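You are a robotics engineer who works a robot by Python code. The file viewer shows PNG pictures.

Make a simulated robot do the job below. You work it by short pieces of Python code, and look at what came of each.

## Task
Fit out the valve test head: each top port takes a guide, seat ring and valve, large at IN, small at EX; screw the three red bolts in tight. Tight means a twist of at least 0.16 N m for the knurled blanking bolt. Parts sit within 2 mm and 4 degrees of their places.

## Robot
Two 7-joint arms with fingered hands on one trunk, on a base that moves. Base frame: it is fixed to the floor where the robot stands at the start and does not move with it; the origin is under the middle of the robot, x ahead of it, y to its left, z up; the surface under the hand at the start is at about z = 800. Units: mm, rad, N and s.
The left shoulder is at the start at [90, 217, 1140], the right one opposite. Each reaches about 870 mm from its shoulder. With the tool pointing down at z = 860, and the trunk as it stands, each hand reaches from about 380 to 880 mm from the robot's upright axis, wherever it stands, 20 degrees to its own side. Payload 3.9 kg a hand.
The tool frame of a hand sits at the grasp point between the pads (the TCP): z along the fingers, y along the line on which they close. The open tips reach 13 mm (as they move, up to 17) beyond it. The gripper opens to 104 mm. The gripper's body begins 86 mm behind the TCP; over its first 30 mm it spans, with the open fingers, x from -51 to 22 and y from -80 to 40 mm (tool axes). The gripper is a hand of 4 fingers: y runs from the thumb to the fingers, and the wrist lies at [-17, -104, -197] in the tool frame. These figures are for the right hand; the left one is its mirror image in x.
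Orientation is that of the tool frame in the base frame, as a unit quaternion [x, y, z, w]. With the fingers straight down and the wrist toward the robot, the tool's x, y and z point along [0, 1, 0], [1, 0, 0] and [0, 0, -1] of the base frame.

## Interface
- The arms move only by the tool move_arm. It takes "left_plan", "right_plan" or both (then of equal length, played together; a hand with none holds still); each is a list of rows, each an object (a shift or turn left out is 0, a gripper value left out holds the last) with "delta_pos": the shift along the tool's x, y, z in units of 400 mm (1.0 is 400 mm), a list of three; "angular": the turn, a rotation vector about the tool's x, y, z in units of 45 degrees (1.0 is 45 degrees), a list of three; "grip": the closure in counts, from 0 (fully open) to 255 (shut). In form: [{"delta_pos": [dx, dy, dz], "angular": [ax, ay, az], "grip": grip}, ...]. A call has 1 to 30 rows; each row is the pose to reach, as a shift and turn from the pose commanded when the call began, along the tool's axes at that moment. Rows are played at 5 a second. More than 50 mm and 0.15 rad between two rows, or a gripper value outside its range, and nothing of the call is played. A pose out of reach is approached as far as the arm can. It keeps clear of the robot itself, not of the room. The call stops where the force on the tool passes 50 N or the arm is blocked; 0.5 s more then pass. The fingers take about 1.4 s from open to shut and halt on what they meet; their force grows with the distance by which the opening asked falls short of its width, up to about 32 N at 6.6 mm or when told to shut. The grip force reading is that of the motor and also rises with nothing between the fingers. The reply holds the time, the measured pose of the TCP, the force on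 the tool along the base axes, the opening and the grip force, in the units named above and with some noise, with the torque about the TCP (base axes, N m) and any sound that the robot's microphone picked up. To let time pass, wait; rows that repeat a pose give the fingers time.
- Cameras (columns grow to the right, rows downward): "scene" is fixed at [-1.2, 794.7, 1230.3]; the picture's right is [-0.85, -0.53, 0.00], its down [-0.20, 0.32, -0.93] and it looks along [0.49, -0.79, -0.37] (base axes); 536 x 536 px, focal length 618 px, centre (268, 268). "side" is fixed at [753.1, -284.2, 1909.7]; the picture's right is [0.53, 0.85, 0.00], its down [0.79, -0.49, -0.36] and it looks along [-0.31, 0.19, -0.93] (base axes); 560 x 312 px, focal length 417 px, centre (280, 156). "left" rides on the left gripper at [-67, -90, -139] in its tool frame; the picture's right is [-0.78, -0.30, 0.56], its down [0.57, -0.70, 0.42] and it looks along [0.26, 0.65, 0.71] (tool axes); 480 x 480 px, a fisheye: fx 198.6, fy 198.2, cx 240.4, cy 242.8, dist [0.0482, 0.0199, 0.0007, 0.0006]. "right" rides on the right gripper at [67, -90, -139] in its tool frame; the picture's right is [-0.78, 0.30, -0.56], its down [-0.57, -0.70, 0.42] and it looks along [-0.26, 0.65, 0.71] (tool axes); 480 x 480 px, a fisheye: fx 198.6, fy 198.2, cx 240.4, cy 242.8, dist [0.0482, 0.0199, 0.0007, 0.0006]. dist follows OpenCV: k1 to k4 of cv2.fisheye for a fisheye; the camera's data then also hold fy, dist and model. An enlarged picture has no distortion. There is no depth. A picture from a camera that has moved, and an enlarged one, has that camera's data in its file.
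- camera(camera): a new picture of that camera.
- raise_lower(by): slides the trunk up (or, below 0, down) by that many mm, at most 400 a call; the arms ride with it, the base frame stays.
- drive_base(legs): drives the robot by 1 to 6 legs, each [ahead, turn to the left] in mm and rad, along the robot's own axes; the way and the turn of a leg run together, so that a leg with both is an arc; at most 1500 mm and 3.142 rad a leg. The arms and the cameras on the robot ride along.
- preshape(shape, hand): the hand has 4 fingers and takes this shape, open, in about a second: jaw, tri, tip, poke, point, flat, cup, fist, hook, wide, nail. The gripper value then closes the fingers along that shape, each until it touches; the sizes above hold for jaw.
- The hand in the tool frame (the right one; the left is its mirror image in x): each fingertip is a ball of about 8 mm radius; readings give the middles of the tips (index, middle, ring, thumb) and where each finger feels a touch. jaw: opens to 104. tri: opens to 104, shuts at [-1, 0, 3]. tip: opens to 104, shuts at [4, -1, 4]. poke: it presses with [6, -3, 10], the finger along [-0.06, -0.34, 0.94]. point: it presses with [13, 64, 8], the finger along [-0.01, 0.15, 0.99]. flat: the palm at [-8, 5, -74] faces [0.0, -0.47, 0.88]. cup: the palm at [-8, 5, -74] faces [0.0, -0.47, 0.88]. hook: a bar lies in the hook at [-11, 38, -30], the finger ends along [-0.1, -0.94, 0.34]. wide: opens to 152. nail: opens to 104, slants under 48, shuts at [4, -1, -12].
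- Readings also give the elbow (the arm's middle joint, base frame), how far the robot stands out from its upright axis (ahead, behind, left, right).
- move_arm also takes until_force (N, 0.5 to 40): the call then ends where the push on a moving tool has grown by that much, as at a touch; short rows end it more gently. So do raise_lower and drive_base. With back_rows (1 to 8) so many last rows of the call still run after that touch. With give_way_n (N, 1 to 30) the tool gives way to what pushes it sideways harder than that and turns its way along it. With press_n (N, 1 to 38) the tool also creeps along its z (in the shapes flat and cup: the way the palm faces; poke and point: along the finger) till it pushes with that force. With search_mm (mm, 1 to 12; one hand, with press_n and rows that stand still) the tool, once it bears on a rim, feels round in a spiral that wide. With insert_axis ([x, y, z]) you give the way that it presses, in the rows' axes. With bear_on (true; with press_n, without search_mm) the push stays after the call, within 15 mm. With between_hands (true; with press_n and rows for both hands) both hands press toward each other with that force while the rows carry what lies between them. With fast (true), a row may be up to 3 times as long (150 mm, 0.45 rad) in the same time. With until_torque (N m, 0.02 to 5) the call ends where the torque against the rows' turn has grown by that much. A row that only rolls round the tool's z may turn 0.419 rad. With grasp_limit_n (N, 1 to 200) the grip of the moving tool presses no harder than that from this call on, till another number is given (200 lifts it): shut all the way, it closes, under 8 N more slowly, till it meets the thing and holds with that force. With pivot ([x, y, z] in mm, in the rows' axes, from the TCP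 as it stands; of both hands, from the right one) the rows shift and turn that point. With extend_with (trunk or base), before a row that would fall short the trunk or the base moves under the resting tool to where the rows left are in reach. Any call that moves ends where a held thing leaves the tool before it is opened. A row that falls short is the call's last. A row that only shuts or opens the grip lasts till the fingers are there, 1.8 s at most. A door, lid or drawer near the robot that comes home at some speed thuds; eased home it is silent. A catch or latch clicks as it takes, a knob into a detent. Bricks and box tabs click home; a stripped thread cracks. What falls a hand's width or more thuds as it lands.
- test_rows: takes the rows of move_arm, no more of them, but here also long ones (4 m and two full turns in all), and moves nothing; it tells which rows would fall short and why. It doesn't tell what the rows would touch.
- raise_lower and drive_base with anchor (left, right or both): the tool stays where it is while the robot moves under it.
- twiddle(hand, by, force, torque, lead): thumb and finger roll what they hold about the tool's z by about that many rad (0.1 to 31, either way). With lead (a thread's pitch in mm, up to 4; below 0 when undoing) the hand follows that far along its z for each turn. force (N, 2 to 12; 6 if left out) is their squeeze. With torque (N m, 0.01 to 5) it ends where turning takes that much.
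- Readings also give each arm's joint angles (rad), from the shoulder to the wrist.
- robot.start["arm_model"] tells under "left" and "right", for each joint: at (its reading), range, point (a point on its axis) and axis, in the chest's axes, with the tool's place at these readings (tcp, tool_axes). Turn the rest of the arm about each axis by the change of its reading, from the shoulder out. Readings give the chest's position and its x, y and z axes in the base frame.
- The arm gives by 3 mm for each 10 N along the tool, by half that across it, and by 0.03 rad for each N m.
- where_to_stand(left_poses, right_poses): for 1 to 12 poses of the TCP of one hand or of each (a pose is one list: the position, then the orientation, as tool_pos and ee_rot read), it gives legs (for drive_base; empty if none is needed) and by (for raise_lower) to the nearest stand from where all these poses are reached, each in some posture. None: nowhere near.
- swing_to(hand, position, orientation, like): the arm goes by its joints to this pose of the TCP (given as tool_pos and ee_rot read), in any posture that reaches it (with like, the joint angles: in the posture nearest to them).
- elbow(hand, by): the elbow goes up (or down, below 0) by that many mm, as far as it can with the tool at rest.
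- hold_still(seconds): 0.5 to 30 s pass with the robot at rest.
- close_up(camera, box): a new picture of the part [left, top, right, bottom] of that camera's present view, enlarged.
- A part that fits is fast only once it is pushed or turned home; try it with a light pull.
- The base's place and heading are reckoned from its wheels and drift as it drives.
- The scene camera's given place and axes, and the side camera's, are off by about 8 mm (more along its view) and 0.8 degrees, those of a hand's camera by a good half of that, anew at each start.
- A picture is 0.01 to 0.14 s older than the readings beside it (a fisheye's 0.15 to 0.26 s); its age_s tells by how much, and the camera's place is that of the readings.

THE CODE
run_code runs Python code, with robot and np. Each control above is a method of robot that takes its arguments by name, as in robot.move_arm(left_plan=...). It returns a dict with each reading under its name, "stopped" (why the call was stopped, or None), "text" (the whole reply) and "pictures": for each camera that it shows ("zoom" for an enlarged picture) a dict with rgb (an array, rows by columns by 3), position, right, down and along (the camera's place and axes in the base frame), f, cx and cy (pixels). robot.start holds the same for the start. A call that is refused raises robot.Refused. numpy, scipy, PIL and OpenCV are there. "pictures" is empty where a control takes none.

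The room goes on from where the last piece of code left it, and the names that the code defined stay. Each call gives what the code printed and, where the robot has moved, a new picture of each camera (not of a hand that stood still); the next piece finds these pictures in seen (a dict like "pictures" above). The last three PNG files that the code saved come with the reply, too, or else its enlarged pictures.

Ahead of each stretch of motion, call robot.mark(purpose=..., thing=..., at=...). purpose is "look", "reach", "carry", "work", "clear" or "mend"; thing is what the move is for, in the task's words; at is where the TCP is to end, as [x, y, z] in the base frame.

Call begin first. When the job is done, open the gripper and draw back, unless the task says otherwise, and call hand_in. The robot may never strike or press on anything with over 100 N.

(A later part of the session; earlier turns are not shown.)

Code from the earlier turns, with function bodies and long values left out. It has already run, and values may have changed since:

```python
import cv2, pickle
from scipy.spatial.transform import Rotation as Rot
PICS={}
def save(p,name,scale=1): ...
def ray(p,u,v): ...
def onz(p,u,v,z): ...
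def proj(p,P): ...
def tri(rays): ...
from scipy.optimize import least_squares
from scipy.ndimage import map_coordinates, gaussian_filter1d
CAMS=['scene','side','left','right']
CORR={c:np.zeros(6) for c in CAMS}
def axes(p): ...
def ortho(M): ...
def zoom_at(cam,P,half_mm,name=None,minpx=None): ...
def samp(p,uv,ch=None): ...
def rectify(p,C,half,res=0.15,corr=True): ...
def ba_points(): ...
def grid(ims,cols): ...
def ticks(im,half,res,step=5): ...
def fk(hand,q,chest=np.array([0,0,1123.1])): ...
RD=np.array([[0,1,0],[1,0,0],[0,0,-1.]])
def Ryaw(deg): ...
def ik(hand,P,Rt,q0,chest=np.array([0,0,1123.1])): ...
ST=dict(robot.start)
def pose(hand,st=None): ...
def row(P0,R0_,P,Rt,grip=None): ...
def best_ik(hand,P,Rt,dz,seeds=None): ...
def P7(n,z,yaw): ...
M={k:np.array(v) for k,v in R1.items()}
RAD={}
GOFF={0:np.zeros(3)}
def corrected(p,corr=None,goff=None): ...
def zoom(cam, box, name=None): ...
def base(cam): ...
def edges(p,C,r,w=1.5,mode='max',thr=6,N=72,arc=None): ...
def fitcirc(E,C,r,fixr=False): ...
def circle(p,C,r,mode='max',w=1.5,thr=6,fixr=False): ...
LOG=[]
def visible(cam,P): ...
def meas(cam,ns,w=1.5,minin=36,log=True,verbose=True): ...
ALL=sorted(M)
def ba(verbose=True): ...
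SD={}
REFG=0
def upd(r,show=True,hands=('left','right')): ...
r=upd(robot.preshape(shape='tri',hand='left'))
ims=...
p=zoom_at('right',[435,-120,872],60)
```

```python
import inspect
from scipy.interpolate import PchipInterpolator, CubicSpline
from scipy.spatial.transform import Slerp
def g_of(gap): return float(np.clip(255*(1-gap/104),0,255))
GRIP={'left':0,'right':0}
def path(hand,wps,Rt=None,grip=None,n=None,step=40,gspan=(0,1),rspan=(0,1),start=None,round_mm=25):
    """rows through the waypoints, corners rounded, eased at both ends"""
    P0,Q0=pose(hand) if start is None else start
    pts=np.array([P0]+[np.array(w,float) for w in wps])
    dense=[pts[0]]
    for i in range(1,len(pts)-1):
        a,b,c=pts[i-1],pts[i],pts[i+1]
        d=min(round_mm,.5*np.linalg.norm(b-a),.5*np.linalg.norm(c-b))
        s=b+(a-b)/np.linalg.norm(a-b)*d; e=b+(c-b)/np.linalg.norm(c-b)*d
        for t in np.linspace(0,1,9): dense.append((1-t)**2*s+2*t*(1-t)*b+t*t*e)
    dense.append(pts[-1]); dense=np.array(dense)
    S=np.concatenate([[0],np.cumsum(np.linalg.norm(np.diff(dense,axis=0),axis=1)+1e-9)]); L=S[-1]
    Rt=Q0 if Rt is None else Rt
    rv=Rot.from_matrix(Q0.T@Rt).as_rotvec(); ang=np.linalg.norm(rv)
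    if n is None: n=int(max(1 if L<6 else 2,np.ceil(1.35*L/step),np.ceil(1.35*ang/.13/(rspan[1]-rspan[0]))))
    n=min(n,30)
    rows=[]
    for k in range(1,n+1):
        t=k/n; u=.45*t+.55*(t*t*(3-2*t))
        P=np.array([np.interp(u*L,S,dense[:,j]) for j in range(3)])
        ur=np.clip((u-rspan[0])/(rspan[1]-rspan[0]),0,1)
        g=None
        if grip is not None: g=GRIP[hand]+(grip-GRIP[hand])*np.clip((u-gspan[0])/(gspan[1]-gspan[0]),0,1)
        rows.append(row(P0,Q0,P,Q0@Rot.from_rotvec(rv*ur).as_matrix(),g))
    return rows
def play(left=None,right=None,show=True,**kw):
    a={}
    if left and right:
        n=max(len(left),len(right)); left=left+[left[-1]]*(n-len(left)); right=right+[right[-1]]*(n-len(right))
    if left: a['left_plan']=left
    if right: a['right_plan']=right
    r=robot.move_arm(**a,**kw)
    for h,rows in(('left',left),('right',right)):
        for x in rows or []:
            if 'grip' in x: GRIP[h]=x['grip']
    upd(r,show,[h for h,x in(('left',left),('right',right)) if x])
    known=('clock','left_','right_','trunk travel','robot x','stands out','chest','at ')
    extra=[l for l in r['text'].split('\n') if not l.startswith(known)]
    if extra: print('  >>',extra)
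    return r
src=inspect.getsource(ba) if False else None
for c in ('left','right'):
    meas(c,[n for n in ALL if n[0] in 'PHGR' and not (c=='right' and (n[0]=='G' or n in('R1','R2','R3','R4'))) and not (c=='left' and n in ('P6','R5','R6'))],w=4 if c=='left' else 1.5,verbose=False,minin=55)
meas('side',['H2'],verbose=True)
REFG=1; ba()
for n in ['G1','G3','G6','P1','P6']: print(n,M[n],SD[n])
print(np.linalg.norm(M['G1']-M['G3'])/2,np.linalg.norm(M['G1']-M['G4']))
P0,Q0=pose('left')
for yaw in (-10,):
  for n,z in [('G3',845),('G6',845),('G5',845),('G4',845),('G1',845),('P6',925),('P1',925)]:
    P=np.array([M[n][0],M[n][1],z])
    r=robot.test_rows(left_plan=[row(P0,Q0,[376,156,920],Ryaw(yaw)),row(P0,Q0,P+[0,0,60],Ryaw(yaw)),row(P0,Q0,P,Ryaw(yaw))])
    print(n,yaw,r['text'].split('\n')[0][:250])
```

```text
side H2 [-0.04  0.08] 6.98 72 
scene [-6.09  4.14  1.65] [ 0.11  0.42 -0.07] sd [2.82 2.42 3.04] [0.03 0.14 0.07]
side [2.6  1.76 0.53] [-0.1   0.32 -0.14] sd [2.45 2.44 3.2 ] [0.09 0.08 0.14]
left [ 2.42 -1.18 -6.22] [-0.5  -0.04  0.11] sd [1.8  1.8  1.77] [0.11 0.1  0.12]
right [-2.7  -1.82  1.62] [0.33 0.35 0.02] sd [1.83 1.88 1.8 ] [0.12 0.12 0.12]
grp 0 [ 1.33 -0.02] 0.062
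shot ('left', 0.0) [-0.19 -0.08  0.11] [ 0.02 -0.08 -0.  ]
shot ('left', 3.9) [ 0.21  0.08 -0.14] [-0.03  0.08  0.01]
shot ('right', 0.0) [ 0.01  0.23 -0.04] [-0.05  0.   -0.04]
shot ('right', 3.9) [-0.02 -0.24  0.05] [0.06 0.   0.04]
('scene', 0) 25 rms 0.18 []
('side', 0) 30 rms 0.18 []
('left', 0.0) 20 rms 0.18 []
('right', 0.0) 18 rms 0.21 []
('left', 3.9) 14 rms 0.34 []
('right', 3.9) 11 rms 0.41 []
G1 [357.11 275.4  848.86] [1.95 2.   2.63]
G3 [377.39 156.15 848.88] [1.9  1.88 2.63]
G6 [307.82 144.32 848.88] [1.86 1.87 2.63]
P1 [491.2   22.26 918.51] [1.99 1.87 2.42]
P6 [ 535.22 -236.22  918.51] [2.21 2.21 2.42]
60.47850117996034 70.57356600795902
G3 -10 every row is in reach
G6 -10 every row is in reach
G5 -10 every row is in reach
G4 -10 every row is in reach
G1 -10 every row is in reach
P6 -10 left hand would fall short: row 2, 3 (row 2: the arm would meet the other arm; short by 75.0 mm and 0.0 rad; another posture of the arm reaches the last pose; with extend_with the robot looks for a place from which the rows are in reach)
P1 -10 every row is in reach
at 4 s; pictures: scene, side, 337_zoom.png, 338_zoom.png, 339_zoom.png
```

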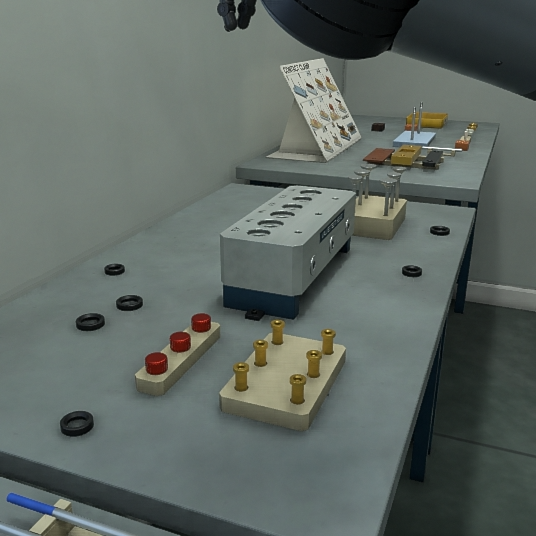

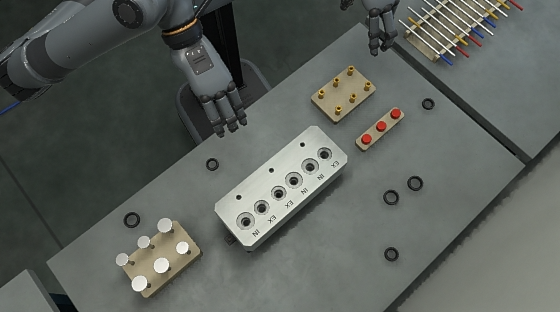

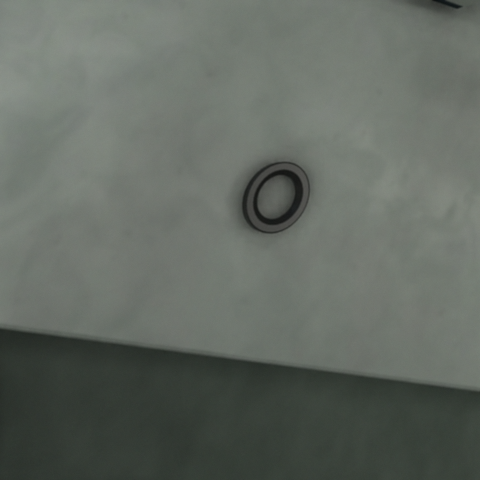

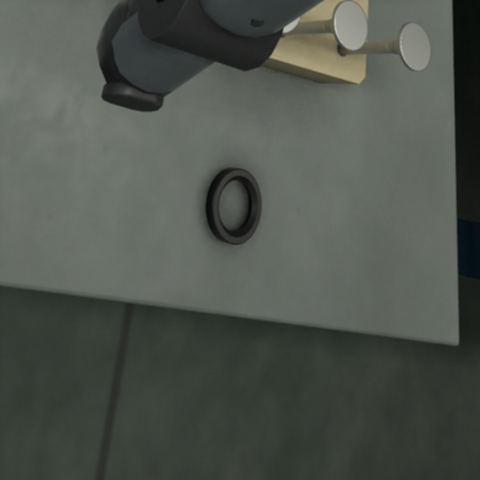

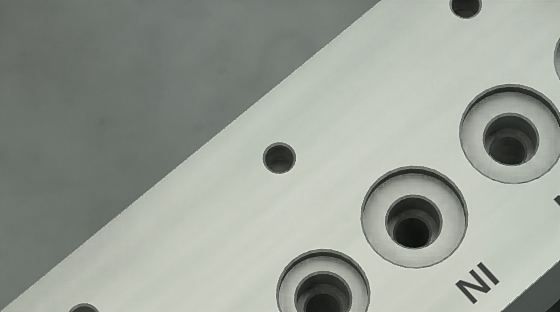

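```python
YAW=-10
robot.mark(purpose='reach',thing='guide',at=[377,156,848])
L=path('left',[[378,155,895]],Ryaw(YAW),grip=g_of(44))
Rr=path('right',[[370,-480,1060]],Ryaw(0),n=len(L))
print(len(L),robot.test_rows(left_plan=L,right_plan=Rr)['text'].split('\n')[0])
r=play(L,Rr); print(ST['left_fingertips'],ST['left_joint angles'],ST['right_joint angles'],ST['chest position'])
```

```text
12 right hand would fall short: row 10, 11, 12 (row 10: joint 7 at its end (1 is at the shoulder); short by 30.0 mm and 0.017 rad; another posture of the arm reaches the last pose; with extend_with the robot looks for a place from which the rows are in reach)
t=6.8 stop=None
 left: [377.3 155.2 959.2] rpy[-0.01  0.16 -7.87] F[-0.6, 0.0, 1.2] T[0.0, -0.01, 0.01] gap 55.8 gf 0.1
 right: [ 367.8 -405.  1096.1] rpy[0.   0.16 0.  ] F[-0.7, 0.6, 0.2] T[0.01, -0.02, 0.0] gap 103.4 gf 0.0
  >> ['right hand out of reach, approached as far as the arm can: row 9 (row 9: joint 7 at its end (1 is at the shoulder); short by 17.0 mm and 0.0 rad)', "left joints allow a turn about the tool's z of: [0.524, -5.585]", "right joints allow a turn about the tool's z of: [5.934, 0.0]"]
[[-10.0, 34.9, 4.3], [10.8, 34.8, 3.9], [30.1, -7.4, -53.9], [0.4, -37.0, 3.3]] [0.881, 1.428, -0.808, 2.217, -2.063, 1.173, -2.194] [1.716, 2.178, -1.628, 1.965, -1.36, 0.991, -3.011] [-101.7, -0.6, 1170.6]
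at 7 s; pictures: scene, right, left, side
```

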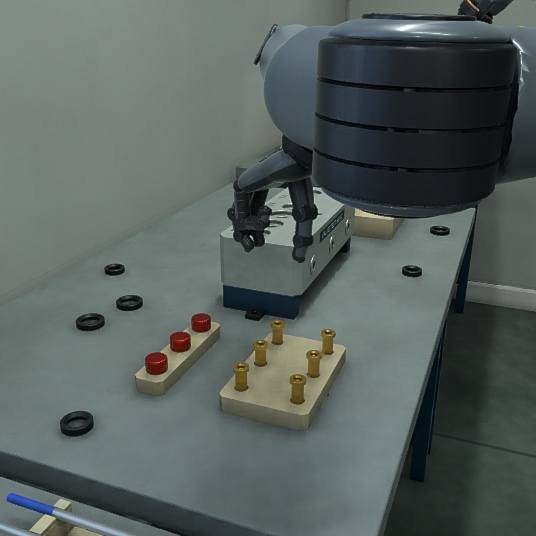

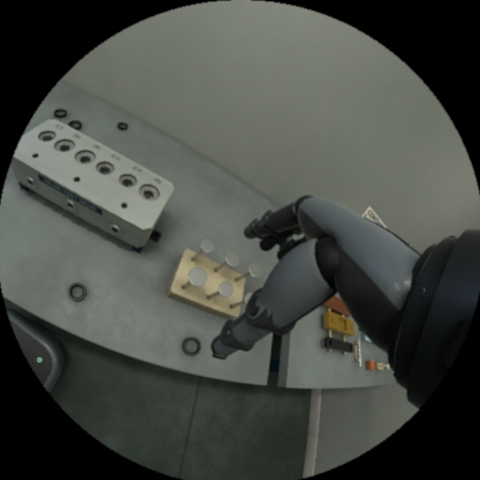

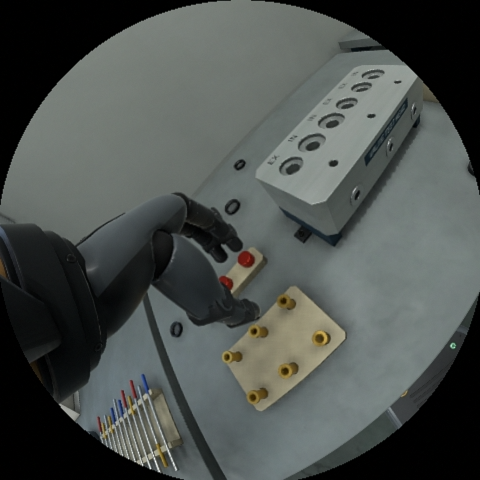

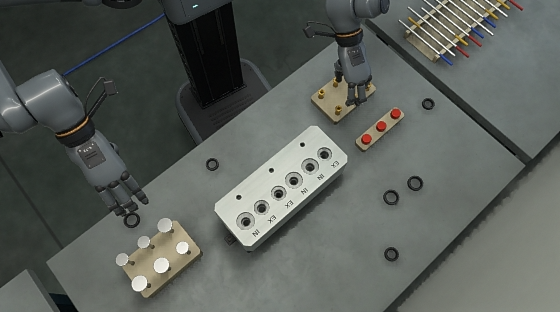

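```python
SHOT=[.5,.5,.5,.0015,.0015,.0015]
def ba(verbose=True,scale_prior=False):
    ns=sorted({o['n'] for o in LOG}); gs=sorted({o['p']['grp'] for o in LOG if o['p']['cam'] in('left','right')}-{REFG})
    shots=sorted({(o['p']['cam'],o['p']['clock']) for o in LOG if o['p']['cam'] in('left','right')})
    kinds=sorted({('P' if n[0]=='H' else n[0]) for n in ns})
    iN=24; iG=iN+3*len(ns); iS=iG+3*len(gs); iZ=iS+6*len(shots)
    x0=np.concatenate([CORR[c] for c in CAMS]+[M[n] for n in ns]+[GOFF[g] for g in gs]+[SH.get(s,np.zeros(6)) for s in shots]+[[np.mean([M[n][2] for n in ns if ('P' if n[0]=='H' else n[0])==k]) for k in kinds]])
    sc=np.concatenate([[1,1,1,.001,.001,.001]*4,np.ones(3*len(ns)),[1,1,.001]*len(gs),[1,1,1,.001,.001,.001]*len(shots),np.ones(len(kinds))])
    groups={}
    for o in LOG:
        p=o['p']; key=(p['cam'],p['clock'] if p['cam'] in('left','right') else 0); groups.setdefault(key,[]).append(o)
    G_=[]
    for key,os_ in groups.items():
        G_.append((key,os_[0]['p'],np.array([ns.index(o['n']) for o in os_]),np.array([o['p']['f'] for o in os_]),np.array([[o['p']['cx'],o['p']['cy']] for o in os_]),np.array([o['uv'] for o in os_]),np.array([o['sig'] for o in os_]),os_))
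    kz=np.array([kinds.index('P' if n[0]=='H' else n[0]) for n in ns]); sz=np.array([.03 if n[0] in 'PH' else (.1 if n[0] in 'GRB' else .3) for n in ns])
    def f(x,split=False):
        pr=[]
        for i,c in enumerate(CAMS):
            s=(5,.009) if i<2 else (3.2,.005)
            pr+=[x[6*i:6*i+3]/s[0],x[6*i+3:6*i+6]/s[1]]
        X=x[iN:iG].reshape(-1,3)
        pr.append((X[:,2]-x[iZ:][kz])/sz)
        if scale_prior: pr.append([(np.linalg.norm(X[ns.index('G1')]-X[ns.index('G3')])-120)/.05])
        for k in range(len(gs)): pr.append(x[iG+3*k:iG+3*k+3]/[4,4,.01])
        pr.append((x[iS:iZ].reshape(-1,6)/SHOT).ravel())
        rs=[]
        for key,p,idx,ff,cc,uv,sg,_ in G_:
            i=CAMS.index(key[0]); c=x[6*i:6*i+6].copy(); g=None
            if i>=2:
                k=shots.index(key); c+=x[iS+6*k:iS+6*k+6]
                g=np.zeros(3) if p['grp']==REFG else x[iG+3*gs.index(p['grp']):][:3]
            q=corrected(p,c,g); D=(X[idx]-q['position'])@axes(q)
            rs.append(((D[:,:2]/D[:,2:]*ff[:,None]+cc-uv)/sg[:,None]))
        if split: return rs
        r=np.concatenate([a.ravel() for a in rs])
        r=np.sign(r)*np.sqrt(2*(np.sqrt(1+r*r)-1))
        return np.concatenate(pr+[r])
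    s=least_squares(f,x0,x_scale=sc,max_nfev=15)
    x=s.x; cov=np.linalg.inv(s.jac.T@s.jac); sd=np.sqrt(np.diag(cov))
    for i,c in enumerate(CAMS):
        CORR[c]=x[6*i:6*i+6].copy()
        if verbose: print(c,CORR[c][:3],np.degrees(CORR[c][3:]),'sd',sd[6*i:6*i+3],np.degrees(sd[6*i+3:6*i+6]))
    for k,g in enumerate(gs):
        GOFF[g]=x[iG+3*k:iG+3*k+3].copy()
        if verbose: print('grp',g,GOFF[g][:2],np.degrees(GOFF[g][2]).round(3))
    GOFF[REFG]=np.zeros(3)
    for j,n in enumerate(ns): M[n]=x[iN+3*j:iN+3*j+3].copy(); SD[n]=sd[iN+3*j:iN+3*j+3]
    for k,sh in enumerate(shots): SH[sh]=x[iS+6*k:iS+6*k+6].copy()
    if verbose:
        for r,g in zip(f(x,True),G_):
            bad=[(o['n'],a.round(1)) for o,a in zip(g[7],r) if np.linalg.norm(a)>2.5]
            sh=SH.get(g[0],np.zeros(6))
            print(g[0],len(r),'rms',np.sqrt(np.mean(r**2)).round(2),sh[:3],np.degrees(sh[3:]),bad)
        print('pitch',np.linalg.norm(M['G1']-M['G3'])/2,'cost',s.cost)
SH={}
ims=[]
base('left'); ims+=meas('left',[n for n in ALL if n[0] in 'PHGR' and n not in('P5','P6','H3','R5','R6')],w=3,minin=50)
base('right'); ims+=meas('right',['P3','P4','P5','P6','H2','H3','R5','R6','V1','V2','V3','V4','V5'],w=3,minin=50)
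save(grid(ims,10),'a')
ba()
for n in ['G1','G3','G6','P1','P6']: print(n,M[n],SD[n])
p=zoom_at('left',[420,-15,875],25); save(p,'b',1.5)
p=zoom_at('left',[377,155,959],50); save(p,'c',1.5)
```

```text
left G1 [ 1.81 -1.  ] 5.73 72 
left G2 [ 2.04 -1.26] 5.74 72 
left G3 [ 1.14 -1.25] 4.91 44 REJ
left G4 [ 1.47 -1.04] 5.73 72 
left G5 [ 1.51 -1.39] 5.75 72 
left G6 [ 1.6  -1.75] 5.75 72 
left H1 [ 2.22 -2.56] 6.02 66 REJ
left H2 [ 2.35 -3.04] 5.95 71 REJ
left P1 [ 2.2  -2.24] 18.52 46 REJ
left P2 [ 2.42 -2.55] 21.47 62 REJ
left P3 [ 2.53 -2.84] 21.47 60 REJ
left P4 [ 2.63 -3.09] 18.41 62 REJ
left R1 [0.41 2.77] 13.94 23 REJ
left R3 [-0.62  1.71] 17.2 22 REJ
left R4 [-0.88  1.97] 14.31 26 REJ
right P3 [1.15 2.73] 21.47 71 REJ
right P4 [1.   2.64] 18.44 62 REJ
right P5 [0.98 2.45] 18.51 67 REJ
right P6 [0.95 2.49] 21.51 70 REJ
right H2 [0.94 2.81] 5.93 71 REJ
right H3 [1.79 3.  ] 6.91 67 
right R5 [0.77 2.74] 14.01 72 
right R6 [0.72 1.85] 17.06 72 
right V1 [1.42 2.  ] 14.87 72 
right V2 [1.6  1.64] 17.91 72 
right V3 [1.55 1.52] 17.9 72 
right V4 [1.44 1.9 ] 18.24 66 
right V5 [1.46 1.42] 15.25 66 
scene [-3.31  0.55  6.3 ] [ 0.11  0.39 -0.09] sd [2.64 2.18 2.48] [0.03 0.12 0.06]
side [ 2.24 -1.49  4.57] [-0.14  0.28 -0.17] sd [2.4  2.28 2.51] [0.08 0.08 0.12]
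left [ 3.41 -0.59 -7.83] [-0.46 -0.1   0.06] sd [1.91 1.93 1.93] [0.11 0.1  0.11]
right [-2.72 -1.9   0.85] [ 0.25  0.37 -0.06] sd [1.97 2.   1.96] [0.12 0.12 0.11]
grp 0 [ 0.93 -0.4 ] 0.075
('scene', 0) 25 rms 0.18 [0. 0. 0.] [0. 0. 0.] []
('side', 0) 30 rms 0.17 [0. 0. 0.] [0. 0. 0.] []
('left', 0.0) 20 rms 0.18 [-0.25 -0.4  -0.02] [ 0.03 -0.07 -0.02] []
('right', 0.0) 18 rms 0.21 [ 0.    0.11 -0.38] [-0.02 -0.01 -0.02] []
('left', 3.9) 14 rms 0.33 [ 0.64 -0.12 -0.01] [-0.    0.08 -0.03] []
('right', 3.9) 11 rms 0.35 [-0.07 -0.54  0.12] [0.08 0.02 0.07] []
('left', 6.8) 5 rms 0.16 [-0.3   0.5  -0.16] [-0.07 -0.02  0.05] []
('right', 6.8) 8 rms 0.22 [0.   0.38 0.29] [-0.04  0.03 -0.05] []
pitch 60.0649256412288 cost 21.342434466742787
G1 [355.8  272.52 852.68] [1.99 1.97 2.26]
G3 [376.03 154.11 852.72] [1.94 1.92 2.26]
G6 [306.94 142.24 852.71] [1.93 1.92 2.26]
P1 [489.11  21.24 921.99] [1.94 1.92 2.17]
P6 [ 532.98 -235.47  921.99] [2.06 2.05 2.17]
at 7 s; pictures: a.png, b.png, c.png
```

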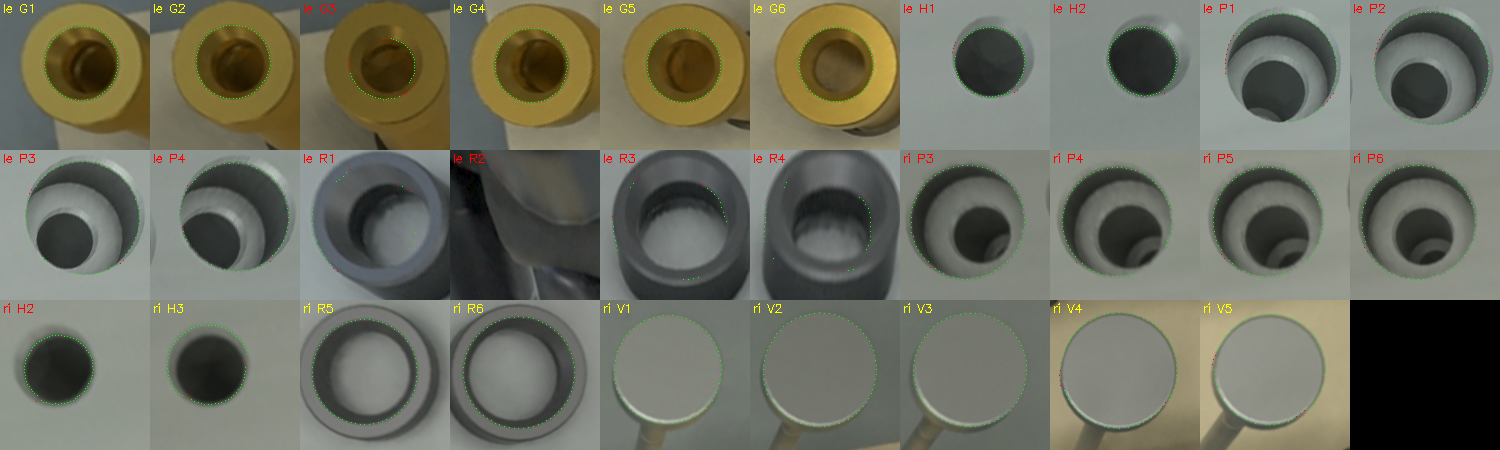

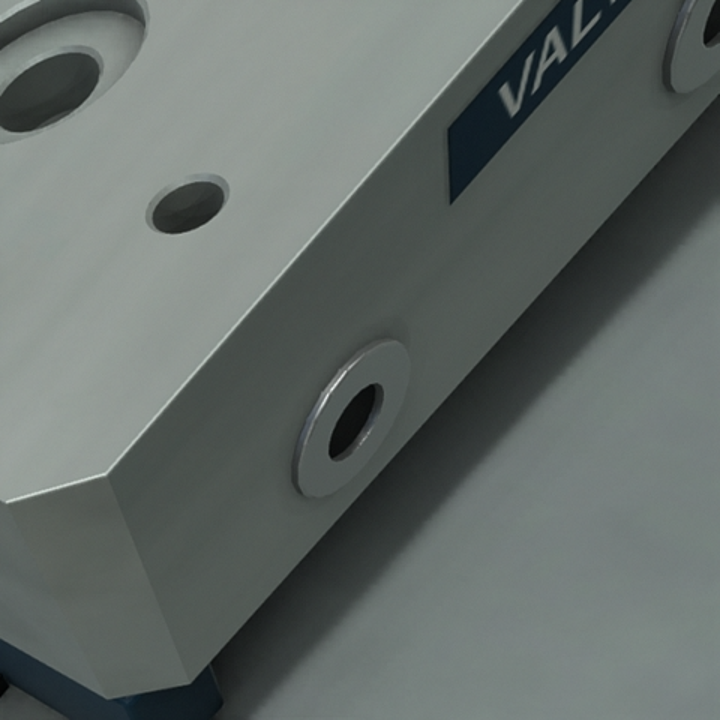

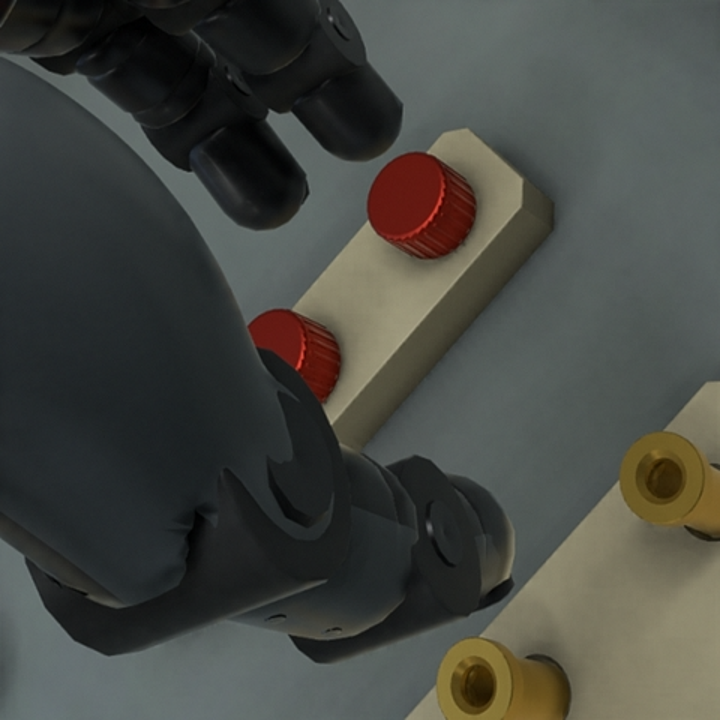

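```python
ba(False,True)
def tips(hand):
    P,Q=pose(hand); return P+np.array(ST[hand+'_fingertips'])@Q.T
def draw_sphere(p,im,T,r,sc=1,col=(0,255,0)):
    q=corrected(p); d=T-q['position']; d/=np.linalg.norm(d); a=np.cross(d,[0,0,1.]); a/=np.linalg.norm(a); b=np.cross(d,a)
    th=np.linspace(0,2*np.pi,48,endpoint=False)
    for u,v in proj(q,T+r*(np.cos(th)[:,None]*a+np.sin(th)[:,None]*b)): cv2.circle(im,(int(u*sc),int(v*sc)),1,col,-1)
def up(p,sc=2,gam=1):
    im=p['rgb'] if gam==1 else (255*(p['rgb']/255)**gam).astype(np.uint8)
    return cv2.resize(im,None,fx=sc,fy=sc,interpolation=cv2.INTER_CUBIC)
T=tips('left')
for nm,c,half in(('a','scene',55),('b','left',45),('c','side',45)):
    base(c); p=zoom_at(c,T[[0,1,3,3]].mean(0),half,'tip_'+c); im=up(p,2,.6)
    for t in T[[0,1,3]]: draw_sphere(p,im,t,8,2)
    save(im,nm)
```

```text
at 7 s; pictures: a.png, b.png, c.png
```

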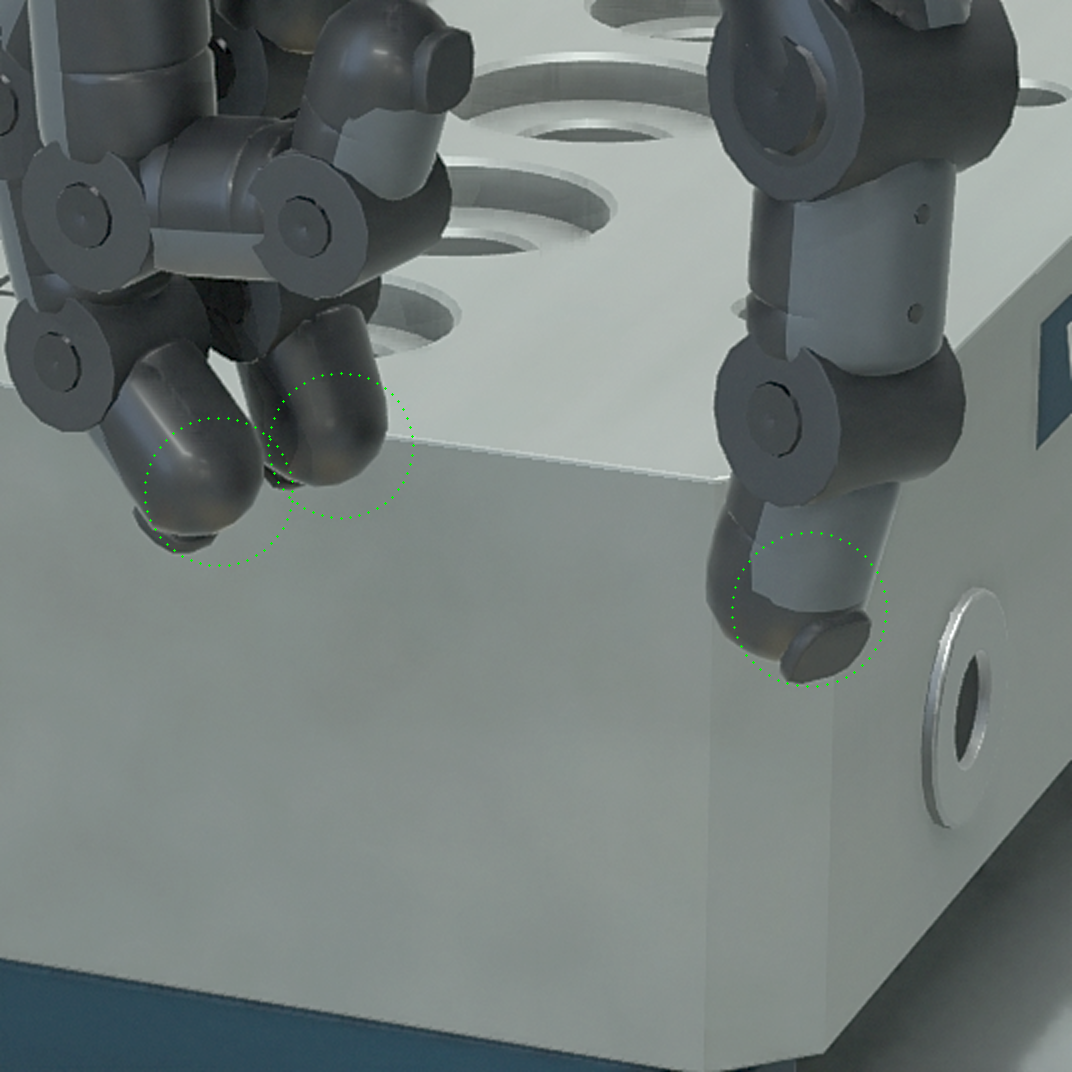

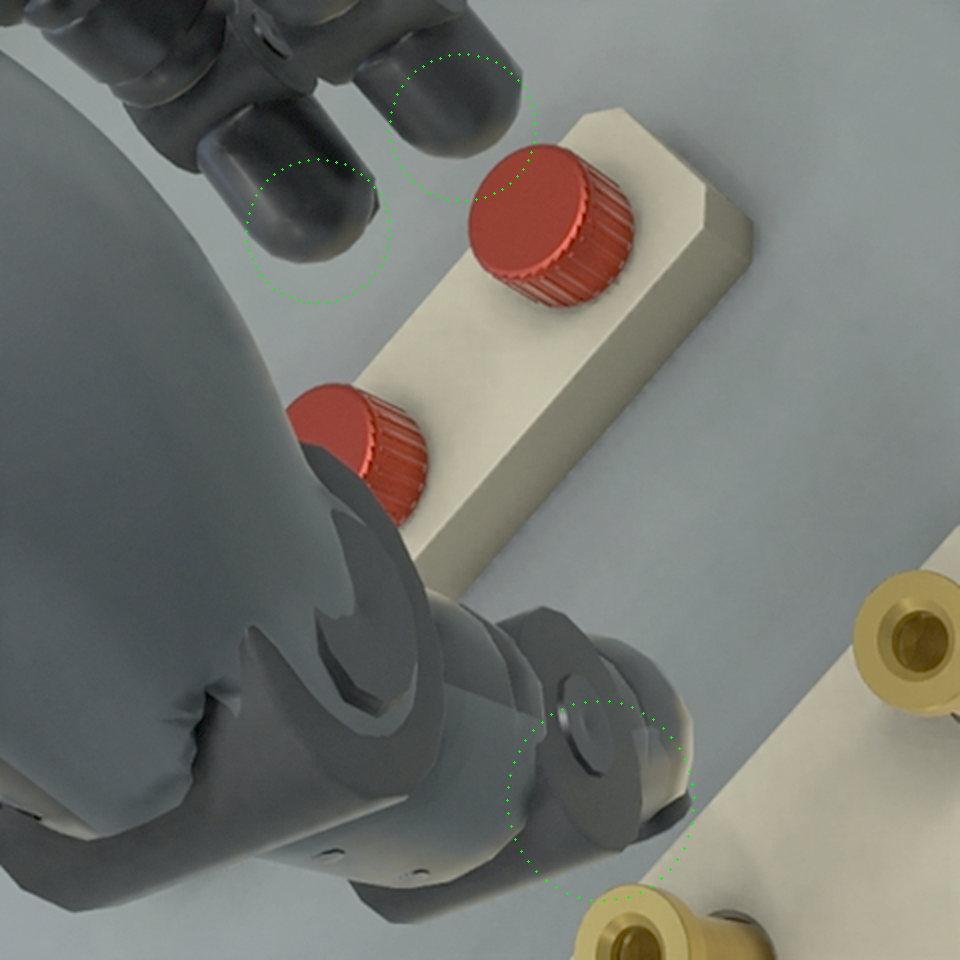

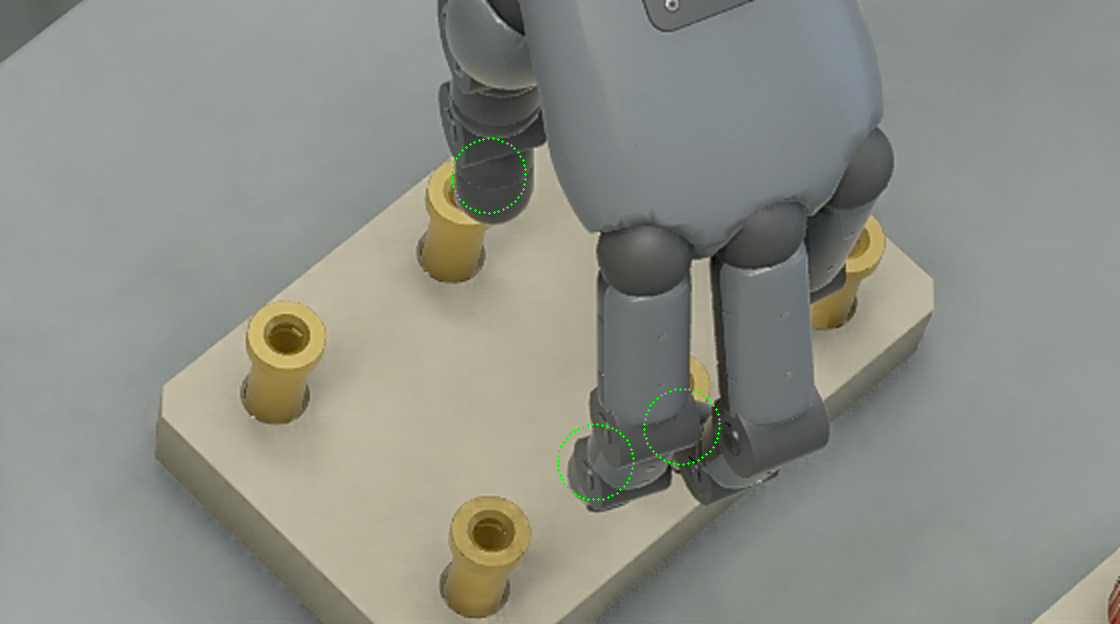

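```python
def fit_ball(p,uv0,rpx,a0,a1,w=4):
    """outline of a dark ball; angles in the picture, degrees"""
    q=corrected(p); o,d=ray(q,*uv0); 
    c=np.array(uv0,float); r=rpx; pts=[]
    for t in np.radians(np.linspace(a0,a1,40)):
        e=np.array([np.cos(t),np.sin(t)]); rr=np.arange(r-w-2,r+w+2,.25)
        pr=samp(p,c+rr[:,None]*e,'rgb'); g=np.linalg.norm(gaussian_filter1d(pr,2.5,axis=0,order=1,mode='nearest'),axis=1)
        g[abs(rr-r)>w]=0; pts.append(c+e*rr[np.argmax(g)])
    D=np.array([ray(q,*u)[1] for u in pts]); f=p['f']
    def fn(x):
        dd=ray(q,x[0],x[1])[1]; return (np.arccos(np.clip(D@dd,-1,1))-x[2]/f)*f
    s=least_squares(fn,[c[0],c[1],r],loss='cauchy',f_scale=.5)
    return s.x[:2],s.x[2]/f,np.sum(abs(s.fun)<1),pts
TOBS=[]
ims=[]
for c,lst in (('scene',[(1,(199,474),62,[-50,70]),(0,(324,426),61,[-10,110]),(3,(781,588),73,[100,190])]),('left',[(0,(312,200),62,[30,150]),(1,(458,95),62,[20,150])])):
    p=PICS['tip_'+c]; im=up(p,2,.6)
    for k,uv,r,arc in lst:
        u,ang,n,pts=fit_ball(p,np.array(uv)/2,r/2,*arc)
        dist=np.linalg.norm(T[k]-corrected(p)['position'])
        print(c,k,u*2,'r mm',ang*dist,n)
        for a in pts: cv2.circle(im,(int(a[0]*2),int(a[1]*2)),1,(0,255,0),-1)
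        TOBS.append(dict(p={a:b for a,b in p.items() if a!='rgb'},uv=u,T=T[k].copy(),k=k,hand='left',ang=ang))
    ims.append(im)
for k in (0,1):
    P,e=tri([ray(corrected(o['p']),*o['uv']) for o in TOBS if o['k']==k]); print(k,P-T[k],e)
save(grid(ims,2),'a',.8)
```

```text
scene 1 [198.54 466.91] r mm 7.119179179158582 30
scene 0 [319.32 417.93] r mm 7.557149410108248 39
scene 3 [783.72 582.77] r mm 8.055318223160986 40
left 0 [306.85 195.78] r mm 7.346593005441731 40
left 1 [452.68  90.05] r mm 7.778339759315578 40
0 [-4.68 14.68 10.32] [np.float64(2.231184593065753), np.float64(2.2311845930658047)]
1 [ 12.79 -18.86  -7.4 ] [np.float64(2.6858510340460326), np.float64(2.685851034046137)]
at 7 s; pictures: a.png
```

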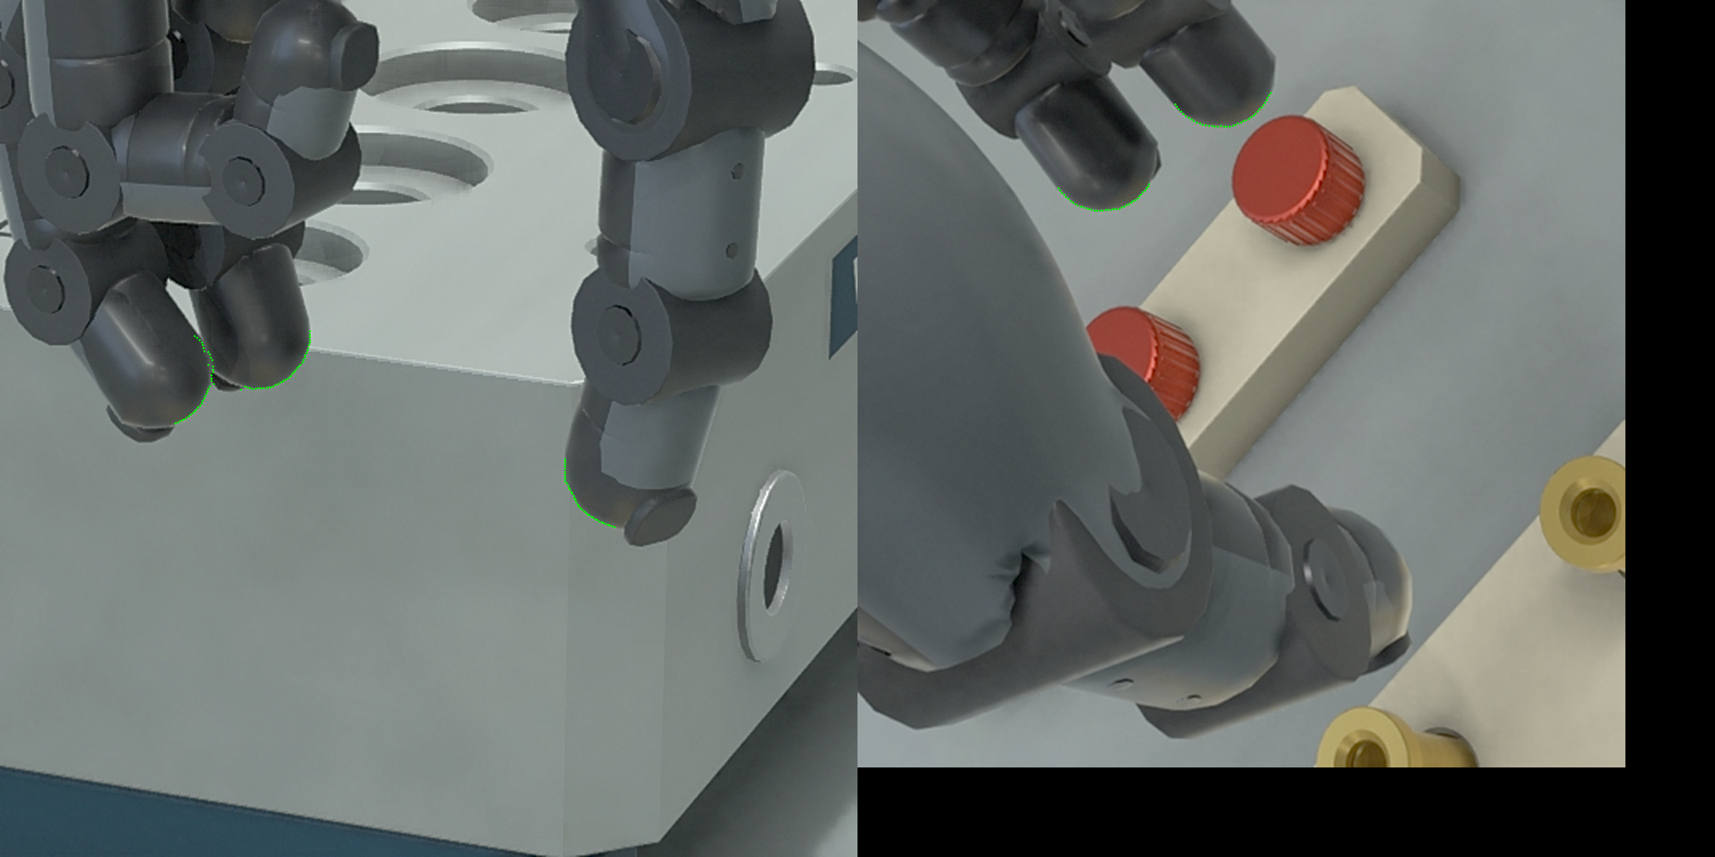

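```python
TOBS[3]['k'],TOBS[4]['k']=1,0
for o in TOBS: o['T']=T[o['k']].copy()
for k in (0,1):
    P,e=tri([ray(corrected(o['p']),*o['uv']) for o in TOBS if o['k']==k]); print(k,P-T[k],e)
def fsh(d):
    r=[]
    for o in TOBS:
        oo,dd=ray(corrected(o['p']),*o['uv']); r+=list(np.cross(o['T']+d-oo,dd))
    return np.array(r)
s=least_squares(fsh,np.zeros(3)); print(s.x,s.fun.reshape(-1,3))
```

```text
0 [ 3.72 -1.7   1.9 ] [np.float64(0.22094673700754247), np.float64(0.2209467370075915)]
1 [ 3.55 -1.42  1.79] [np.float64(0.0050343782577942755), np.float64(0.00503437825759479)]
[ 3.71 -1.54  1.8 ] [[ 0.05  0.06 -0.07]
 [-0.25 -0.18  0.07]
 [ 0.07 -0.04  0.17]
 [ 0.08  0.11  0.12]
 [-0.15  0.14 -0.1 ]]
at 7 s; pictures: none, as the robot has not moved
```

```python
def ba(verbose=True,scale_prior=True):
    ns=sorted({o['n'] for o in LOG}); gs=sorted({o['p']['grp'] for o in LOG if o['p']['cam'] in('left','right')}-{REFG})
    shots=sorted({(o['p']['cam'],o['p']['clock']) for o in LOG if o['p']['cam'] in('left','right')})
    kinds=sorted({('P' if n[0]=='H' else n[0]) for n in ns})
    iN=24; iG=iN+3*len(ns); iS=iG+3*len(gs); iZ=iS+6*len(shots)
    x0=np.concatenate([CORR[c] for c in CAMS]+[M[n] for n in ns]+[GOFF[g] for g in gs]+[SH.get(s,np.zeros(6)) for s in shots]+[[np.mean([M[n][2] for n in ns if ('P' if n[0]=='H' else n[0])==k]) for k in kinds]])
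    sc=np.concatenate([[1,1,1,.001,.001,.001]*4,np.ones(3*len(ns)),[1,1,.001]*len(gs),[1,1,1,.001,.001,.001]*len(shots),np.ones(len(kinds))])
    groups={}
    for o in LOG:
        p=o['p']; key=(p['cam'],p['clock'] if p['cam'] in('left','right') else 0); groups.setdefault(key,[]).append(o)
    G_=[]
    for key,os_ in groups.items():
        G_.append((key,os_[0]['p'],np.array([ns.index(o['n']) for o in os_]),np.array([o['p']['f'] for o in os_]),np.array([[o['p']['cx'],o['p']['cy']] for o in os_]),np.array([o['uv'] for o in os_]),np.array([o['sig'] for o in os_]),os_))
    kz=np.array([kinds.index('P' if n[0]=='H' else n[0]) for n in ns]); sz=np.array([.03 if n[0] in 'PH' else (.1 if n[0] in 'GRB' else .3) for n in ns])
    def gof(x,g): return np.zeros(3) if g==REFG else x[iG+3*gs.index(g):][:3]
    def f(x,split=False):
        pr=[]
        for i,c in enumerate(CAMS):
            s=(5,.009) if i<2 else (3.2,.005)
            pr+=[x[6*i:6*i+3]/s[0],x[6*i+3:6*i+6]/s[1]]
        X=x[iN:iG].reshape(-1,3)
        pr.append((X[:,2]-x[iZ:][kz])/sz)
        if scale_prior: pr.append([(np.linalg.norm(X[ns.index('G1')]-X[ns.index('G3')])-120)/.05])
        for k in range(len(gs)): pr.append(x[iG+3*k:iG+3*k+3]/[4,4,.01])
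        pr.append((x[iS:iZ].reshape(-1,6)/SHOT).ravel())
        tr=[]
        for o in TOBS:
            p=o['p']; i=CAMS.index(p['cam']); q=corrected(p,x[6*i:6*i+6],np.zeros(3)); Tt=o['T']
            if i<2:
                g=gof(x,p['grp']); Tt=Rot.from_euler('z',g[2]).apply(Tt)+[g[0],g[1],0]
            tr.append((proj(q,Tt)[0]-o['uv'])/p['f']*np.linalg.norm(Tt-q['position'])/(.8 if i<2 else .35))
        pr+=tr
        rs=[]
        for key,p,idx,ff,cc,uv,sg,_ in G_:
            i=CAMS.index(key[0]); c=x[6*i:6*i+6].copy(); g=None
            if i>=2:
                k=shots.index(key); c+=x[iS+6*k:iS+6*k+6]; g=gof(x,p['grp'])
            q=corrected(p,c,g); D=(X[idx]-q['position'])@axes(q)
            rs.append(((D[:,:2]/D[:,2:]*ff[:,None]+cc-uv)/sg[:,None]))
        if split: return rs,tr
        r=np.concatenate([a.ravel() for a in rs])
        r=np.sign(r)*np.sqrt(2*(np.sqrt(1+r*r)-1))
        return np.concatenate(pr+[r])
    s=least_squares(f,x0,x_scale=sc,max_nfev=15)
    x=s.x; cov=np.linalg.inv(s.jac.T@s.jac); sd=np.sqrt(np.diag(cov))
    for i,c in enumerate(CAMS):
        CORR[c]=x[6*i:6*i+6].copy()
        if verbose: print(c,CORR[c][:3],np.degrees(CORR[c][3:]),'sd',sd[6*i:6*i+3],np.degrees(sd[6*i+3:6*i+6]))
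    for k,g in enumerate(gs):
        GOFF[g]=x[iG+3*k:iG+3*k+3].copy()
        if verbose: print('grp',g,GOFF[g][:2],np.degrees(GOFF[g][2]).round(3))
    GOFF[REFG]=np.zeros(3)
    for j,n in enumerate(ns): M[n]=x[iN+3*j:iN+3*j+3].copy(); SD[n]=sd[iN+3*j:iN+3*j+3]
    for k,sh in enumerate(shots): SH[sh]=x[iS+6*k:iS+6*k+6].copy()
    if verbose:
        rs,tr=f(x,True)
        for r,g in zip(rs,G_):
            bad=[(o['n'],a.round(1)) for o,a in zip(g[7],r) if np.linalg.norm(a)>2.5]
            sh=SH.get(g[0],np.zeros(6))
            print(g[0],len(r),'rms',np.sqrt(np.mean(r**2)).round(2),sh[:3],np.degrees(sh[3:]),bad)
        print('tips',np.array(tr).ravel(),'cost',s.cost)
for n in RAD:
    if n[0] in 'PHGRV': RAD[n]*=0.992
ba()
for n in ALL: print(n,M[n],SD.get(n))
```

```text
scene [-0.54  3.14  4.74] [ 0.11  0.36 -0.1 ] sd [1.71 0.62 1.3 ] [0.03 0.12 0.06]
side [ 1.85 -3.86  7.94] [-0.12  0.27 -0.2 ] sd [1.67 1.56 1.55] [0.08 0.08 0.12]
left [ 4.66  3.18 -8.47] [-0.5  -0.11  0.04] sd [0.45 0.47 0.77] [0.11 0.1  0.11]
right [-5.44  0.29 -0.13] [ 0.25  0.32 -0.09] sd [1.04 0.92 0.94] [0.12 0.12 0.11]
grp 0 [ 0.89 -0.19] 0.067
('scene', 0) 25 rms 0.2 [0. 0. 0.] [0. 0. 0.] []
('side', 0) 30 rms 0.18 [0. 0. 0.] [0. 0. 0.] []
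('left', 0.0) 20 rms 0.17 [-0.29 -0.42  0.01] [ 0.03 -0.07 -0.02] []
('right', 0.0) 18 rms 0.22 [-0.02  0.18 -0.38] [-0.02 -0.01 -0.03] []
('left', 3.9) 14 rms 0.32 [ 0.58 -0.11  0.03] [ 0.01  0.07 -0.02] []
('right', 3.9) 11 rms 0.35 [-0.08 -0.52  0.1 ] [0.08 0.02 0.07] []
('left', 6.8) 5 rms 0.16 [-0.15  0.4  -0.26] [-0.06 -0.01  0.04] []
('right', 6.8) 8 rms 0.23 [-0.04  0.34  0.28] [-0.03  0.03 -0.05] []
tips [-0.03 -0.14  0.17  0.34  0.3  -0.06  0.3  -0.13 -0.33  0.41] cost 24.159730116359928
B1 [465.23 293.54 837.32] [0.8  1.04 1.47]
B2 [475.22 234.27 837.32] [0.75 0.95 1.47]
B3 [485.35 175.16 837.32] [0.72 0.88 1.47]
G1 [352.22 273.62 851.07] [0.57 0.52 0.53]
G2 [362.4  214.46 851.1 ] [0.53 0.51 0.53]
G3 [372.49 155.34 851.11] [0.51 0.51 0.52]
G4 [283.18 261.77 851.07] [0.58 0.59 0.53]
G5 [293.32 202.58 851.08] [0.53 0.56 0.53]
G6 [303.46 143.43 851.1 ] [0.52 0.55 0.53]
H1 [434.6  -11.53 920.3 ] [0.6  0.54 0.48]
H2 [ 452.4  -115.28  920.3 ] [0.75 0.63 0.48]
H3 [ 470.19 -218.9   920.3 ] [0.94 0.75 0.48]
P1 [485.63  22.55 920.3 ] [0.57 0.55 0.48]
P2 [494.07 -26.79 920.3 ] [0.63 0.59 0.48]
P3 [503.38 -81.04 920.3 ] [0.71 0.64 0.48]
P4 [ 511.86 -130.43  920.3 ] [0.79 0.69 0.48]
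P5 [ 521.16 -184.72  920.3 ] [0.89 0.75 0.48]
P6 [ 529.62 -234.01  920.3 ] [0.98 0.8  0.48]
R1 [483.44 409.   810.16] [0.85 0.8  0.59]
R2 [658.   222.7  810.17] [0.72 0.82 0.59]
R3 [655.23 141.73 810.17] [0.7  0.81 0.59]
R4 [777.47  49.92 810.16] [0.85 1.04 0.59]
R5 [ 316.04 -227.71  810.16] [0.98 0.82 0.59]
R6 [ 342.87 -484.78  810.16] [1.48 1.16 0.59]
V1 [ 506.59 -390.39  921.03] [1.31 1.   0.59]
V2 [ 516.67 -449.76  920.99] [1.43 1.09 0.6 ]
V3 [ 526.93 -508.9   921.02] [1.56 1.19 0.61]
V4 [ 437.72 -402.23  921.1 ] [1.31 0.99 0.59]
V5 [ 447.81 -461.56  921.07] [1.43 1.09 0.62]
V6 [ 457.89 -520.76  921.07] [1.57 1.21 0.61]
at 7 s; pictures: none, as the robot has not moved
```

```python
def ok_rows(left=None,right=None):
    a={}
    if left and right:
        n=max(len(left),len(right)); left=left+[left[-1]]*(n-len(left)); right=right+[right[-1]]*(n-len(right))
    if left: a['left_plan']=left
    if right: a['right_plan']=right
    t=robot.test_rows(**a)['text'].split('\n')[0]
    if not t.startswith('every row is in reach'): raise RuntimeError(t)
def go(hand,wps,Rt=None,grip=None,show=True,kw={},hold=0,**k):
    rows=path(hand,wps,Rt,grip,**k); rows+= [rows[-1]]*hold
    ok_rows(**{hand:rows}); return play(**{hand:rows},show=show,**kw)
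OFFG=np.array([1.2,1.0,0])
def tcp_for(C,Rt,off,z): 
    P=np.array(C,float)-Rt@off; P[2]=z; return P
Pg=tcp_for(M['G3'],Ryaw(YAW),OFFG,851.7)
robot.mark(purpose='reach',thing='guide',at=Pg.tolist())
go('left',[Pg+[0,0,35],Pg],Ryaw(YAW),g_of(36),step=28,rspan=(0,.7),gspan=(0,.7))
print(Pg,ST['left_fingertips'])
def look(cams,C,half,balls=None,pts=None,gam=.7,names='abc'):
    for c,nm in zip(cams,names):
        base(c); p=zoom_at(c,C,half,'last_'+c); im=up(p,2,gam)
        if balls is not None:
            for t,r in zip(balls,[7.4,7.4,8]): draw_sphere(p,im,t,r,2)
        if pts is not None:
            for u,v in proj(corrected(p),pts): cv2.circle(im,(int(u*2),int(v*2)),1,(255,0,0),-1)
        save(im,nm)
def ring_pts(C,r,n=36):
    th=np.linspace(0,2*np.pi,n,endpoint=False); return np.array(C)+r*np.stack([np.cos(th),np.sin(th),0*th],1)
look(['scene','left'],M['G3'],35,tips('left')[[0,1,3]],ring_pts(M['G3'],5.6))
```

```text
t=8.4 stop=None
 left: [371.8 152.4 851.4] rpy[-0.15 -0.18 -9.98] F[0.4, 0.9, -0.8] T[-0.01, 0.05, -0.01] gap 34.2 gf 0.1
  >> ["left joints allow a turn about the tool's z of: [0.524, -5.585]"]
[371.29 154.34 851.7 ] [[-9.0, 24.7, 4.1], [10.4, 24.7, 4.3], [30.1, -7.4, -53.9], [-0.2, -27.2, 3.5]]
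at 8 s; pictures: scene, left, side, a.png, b.png
```

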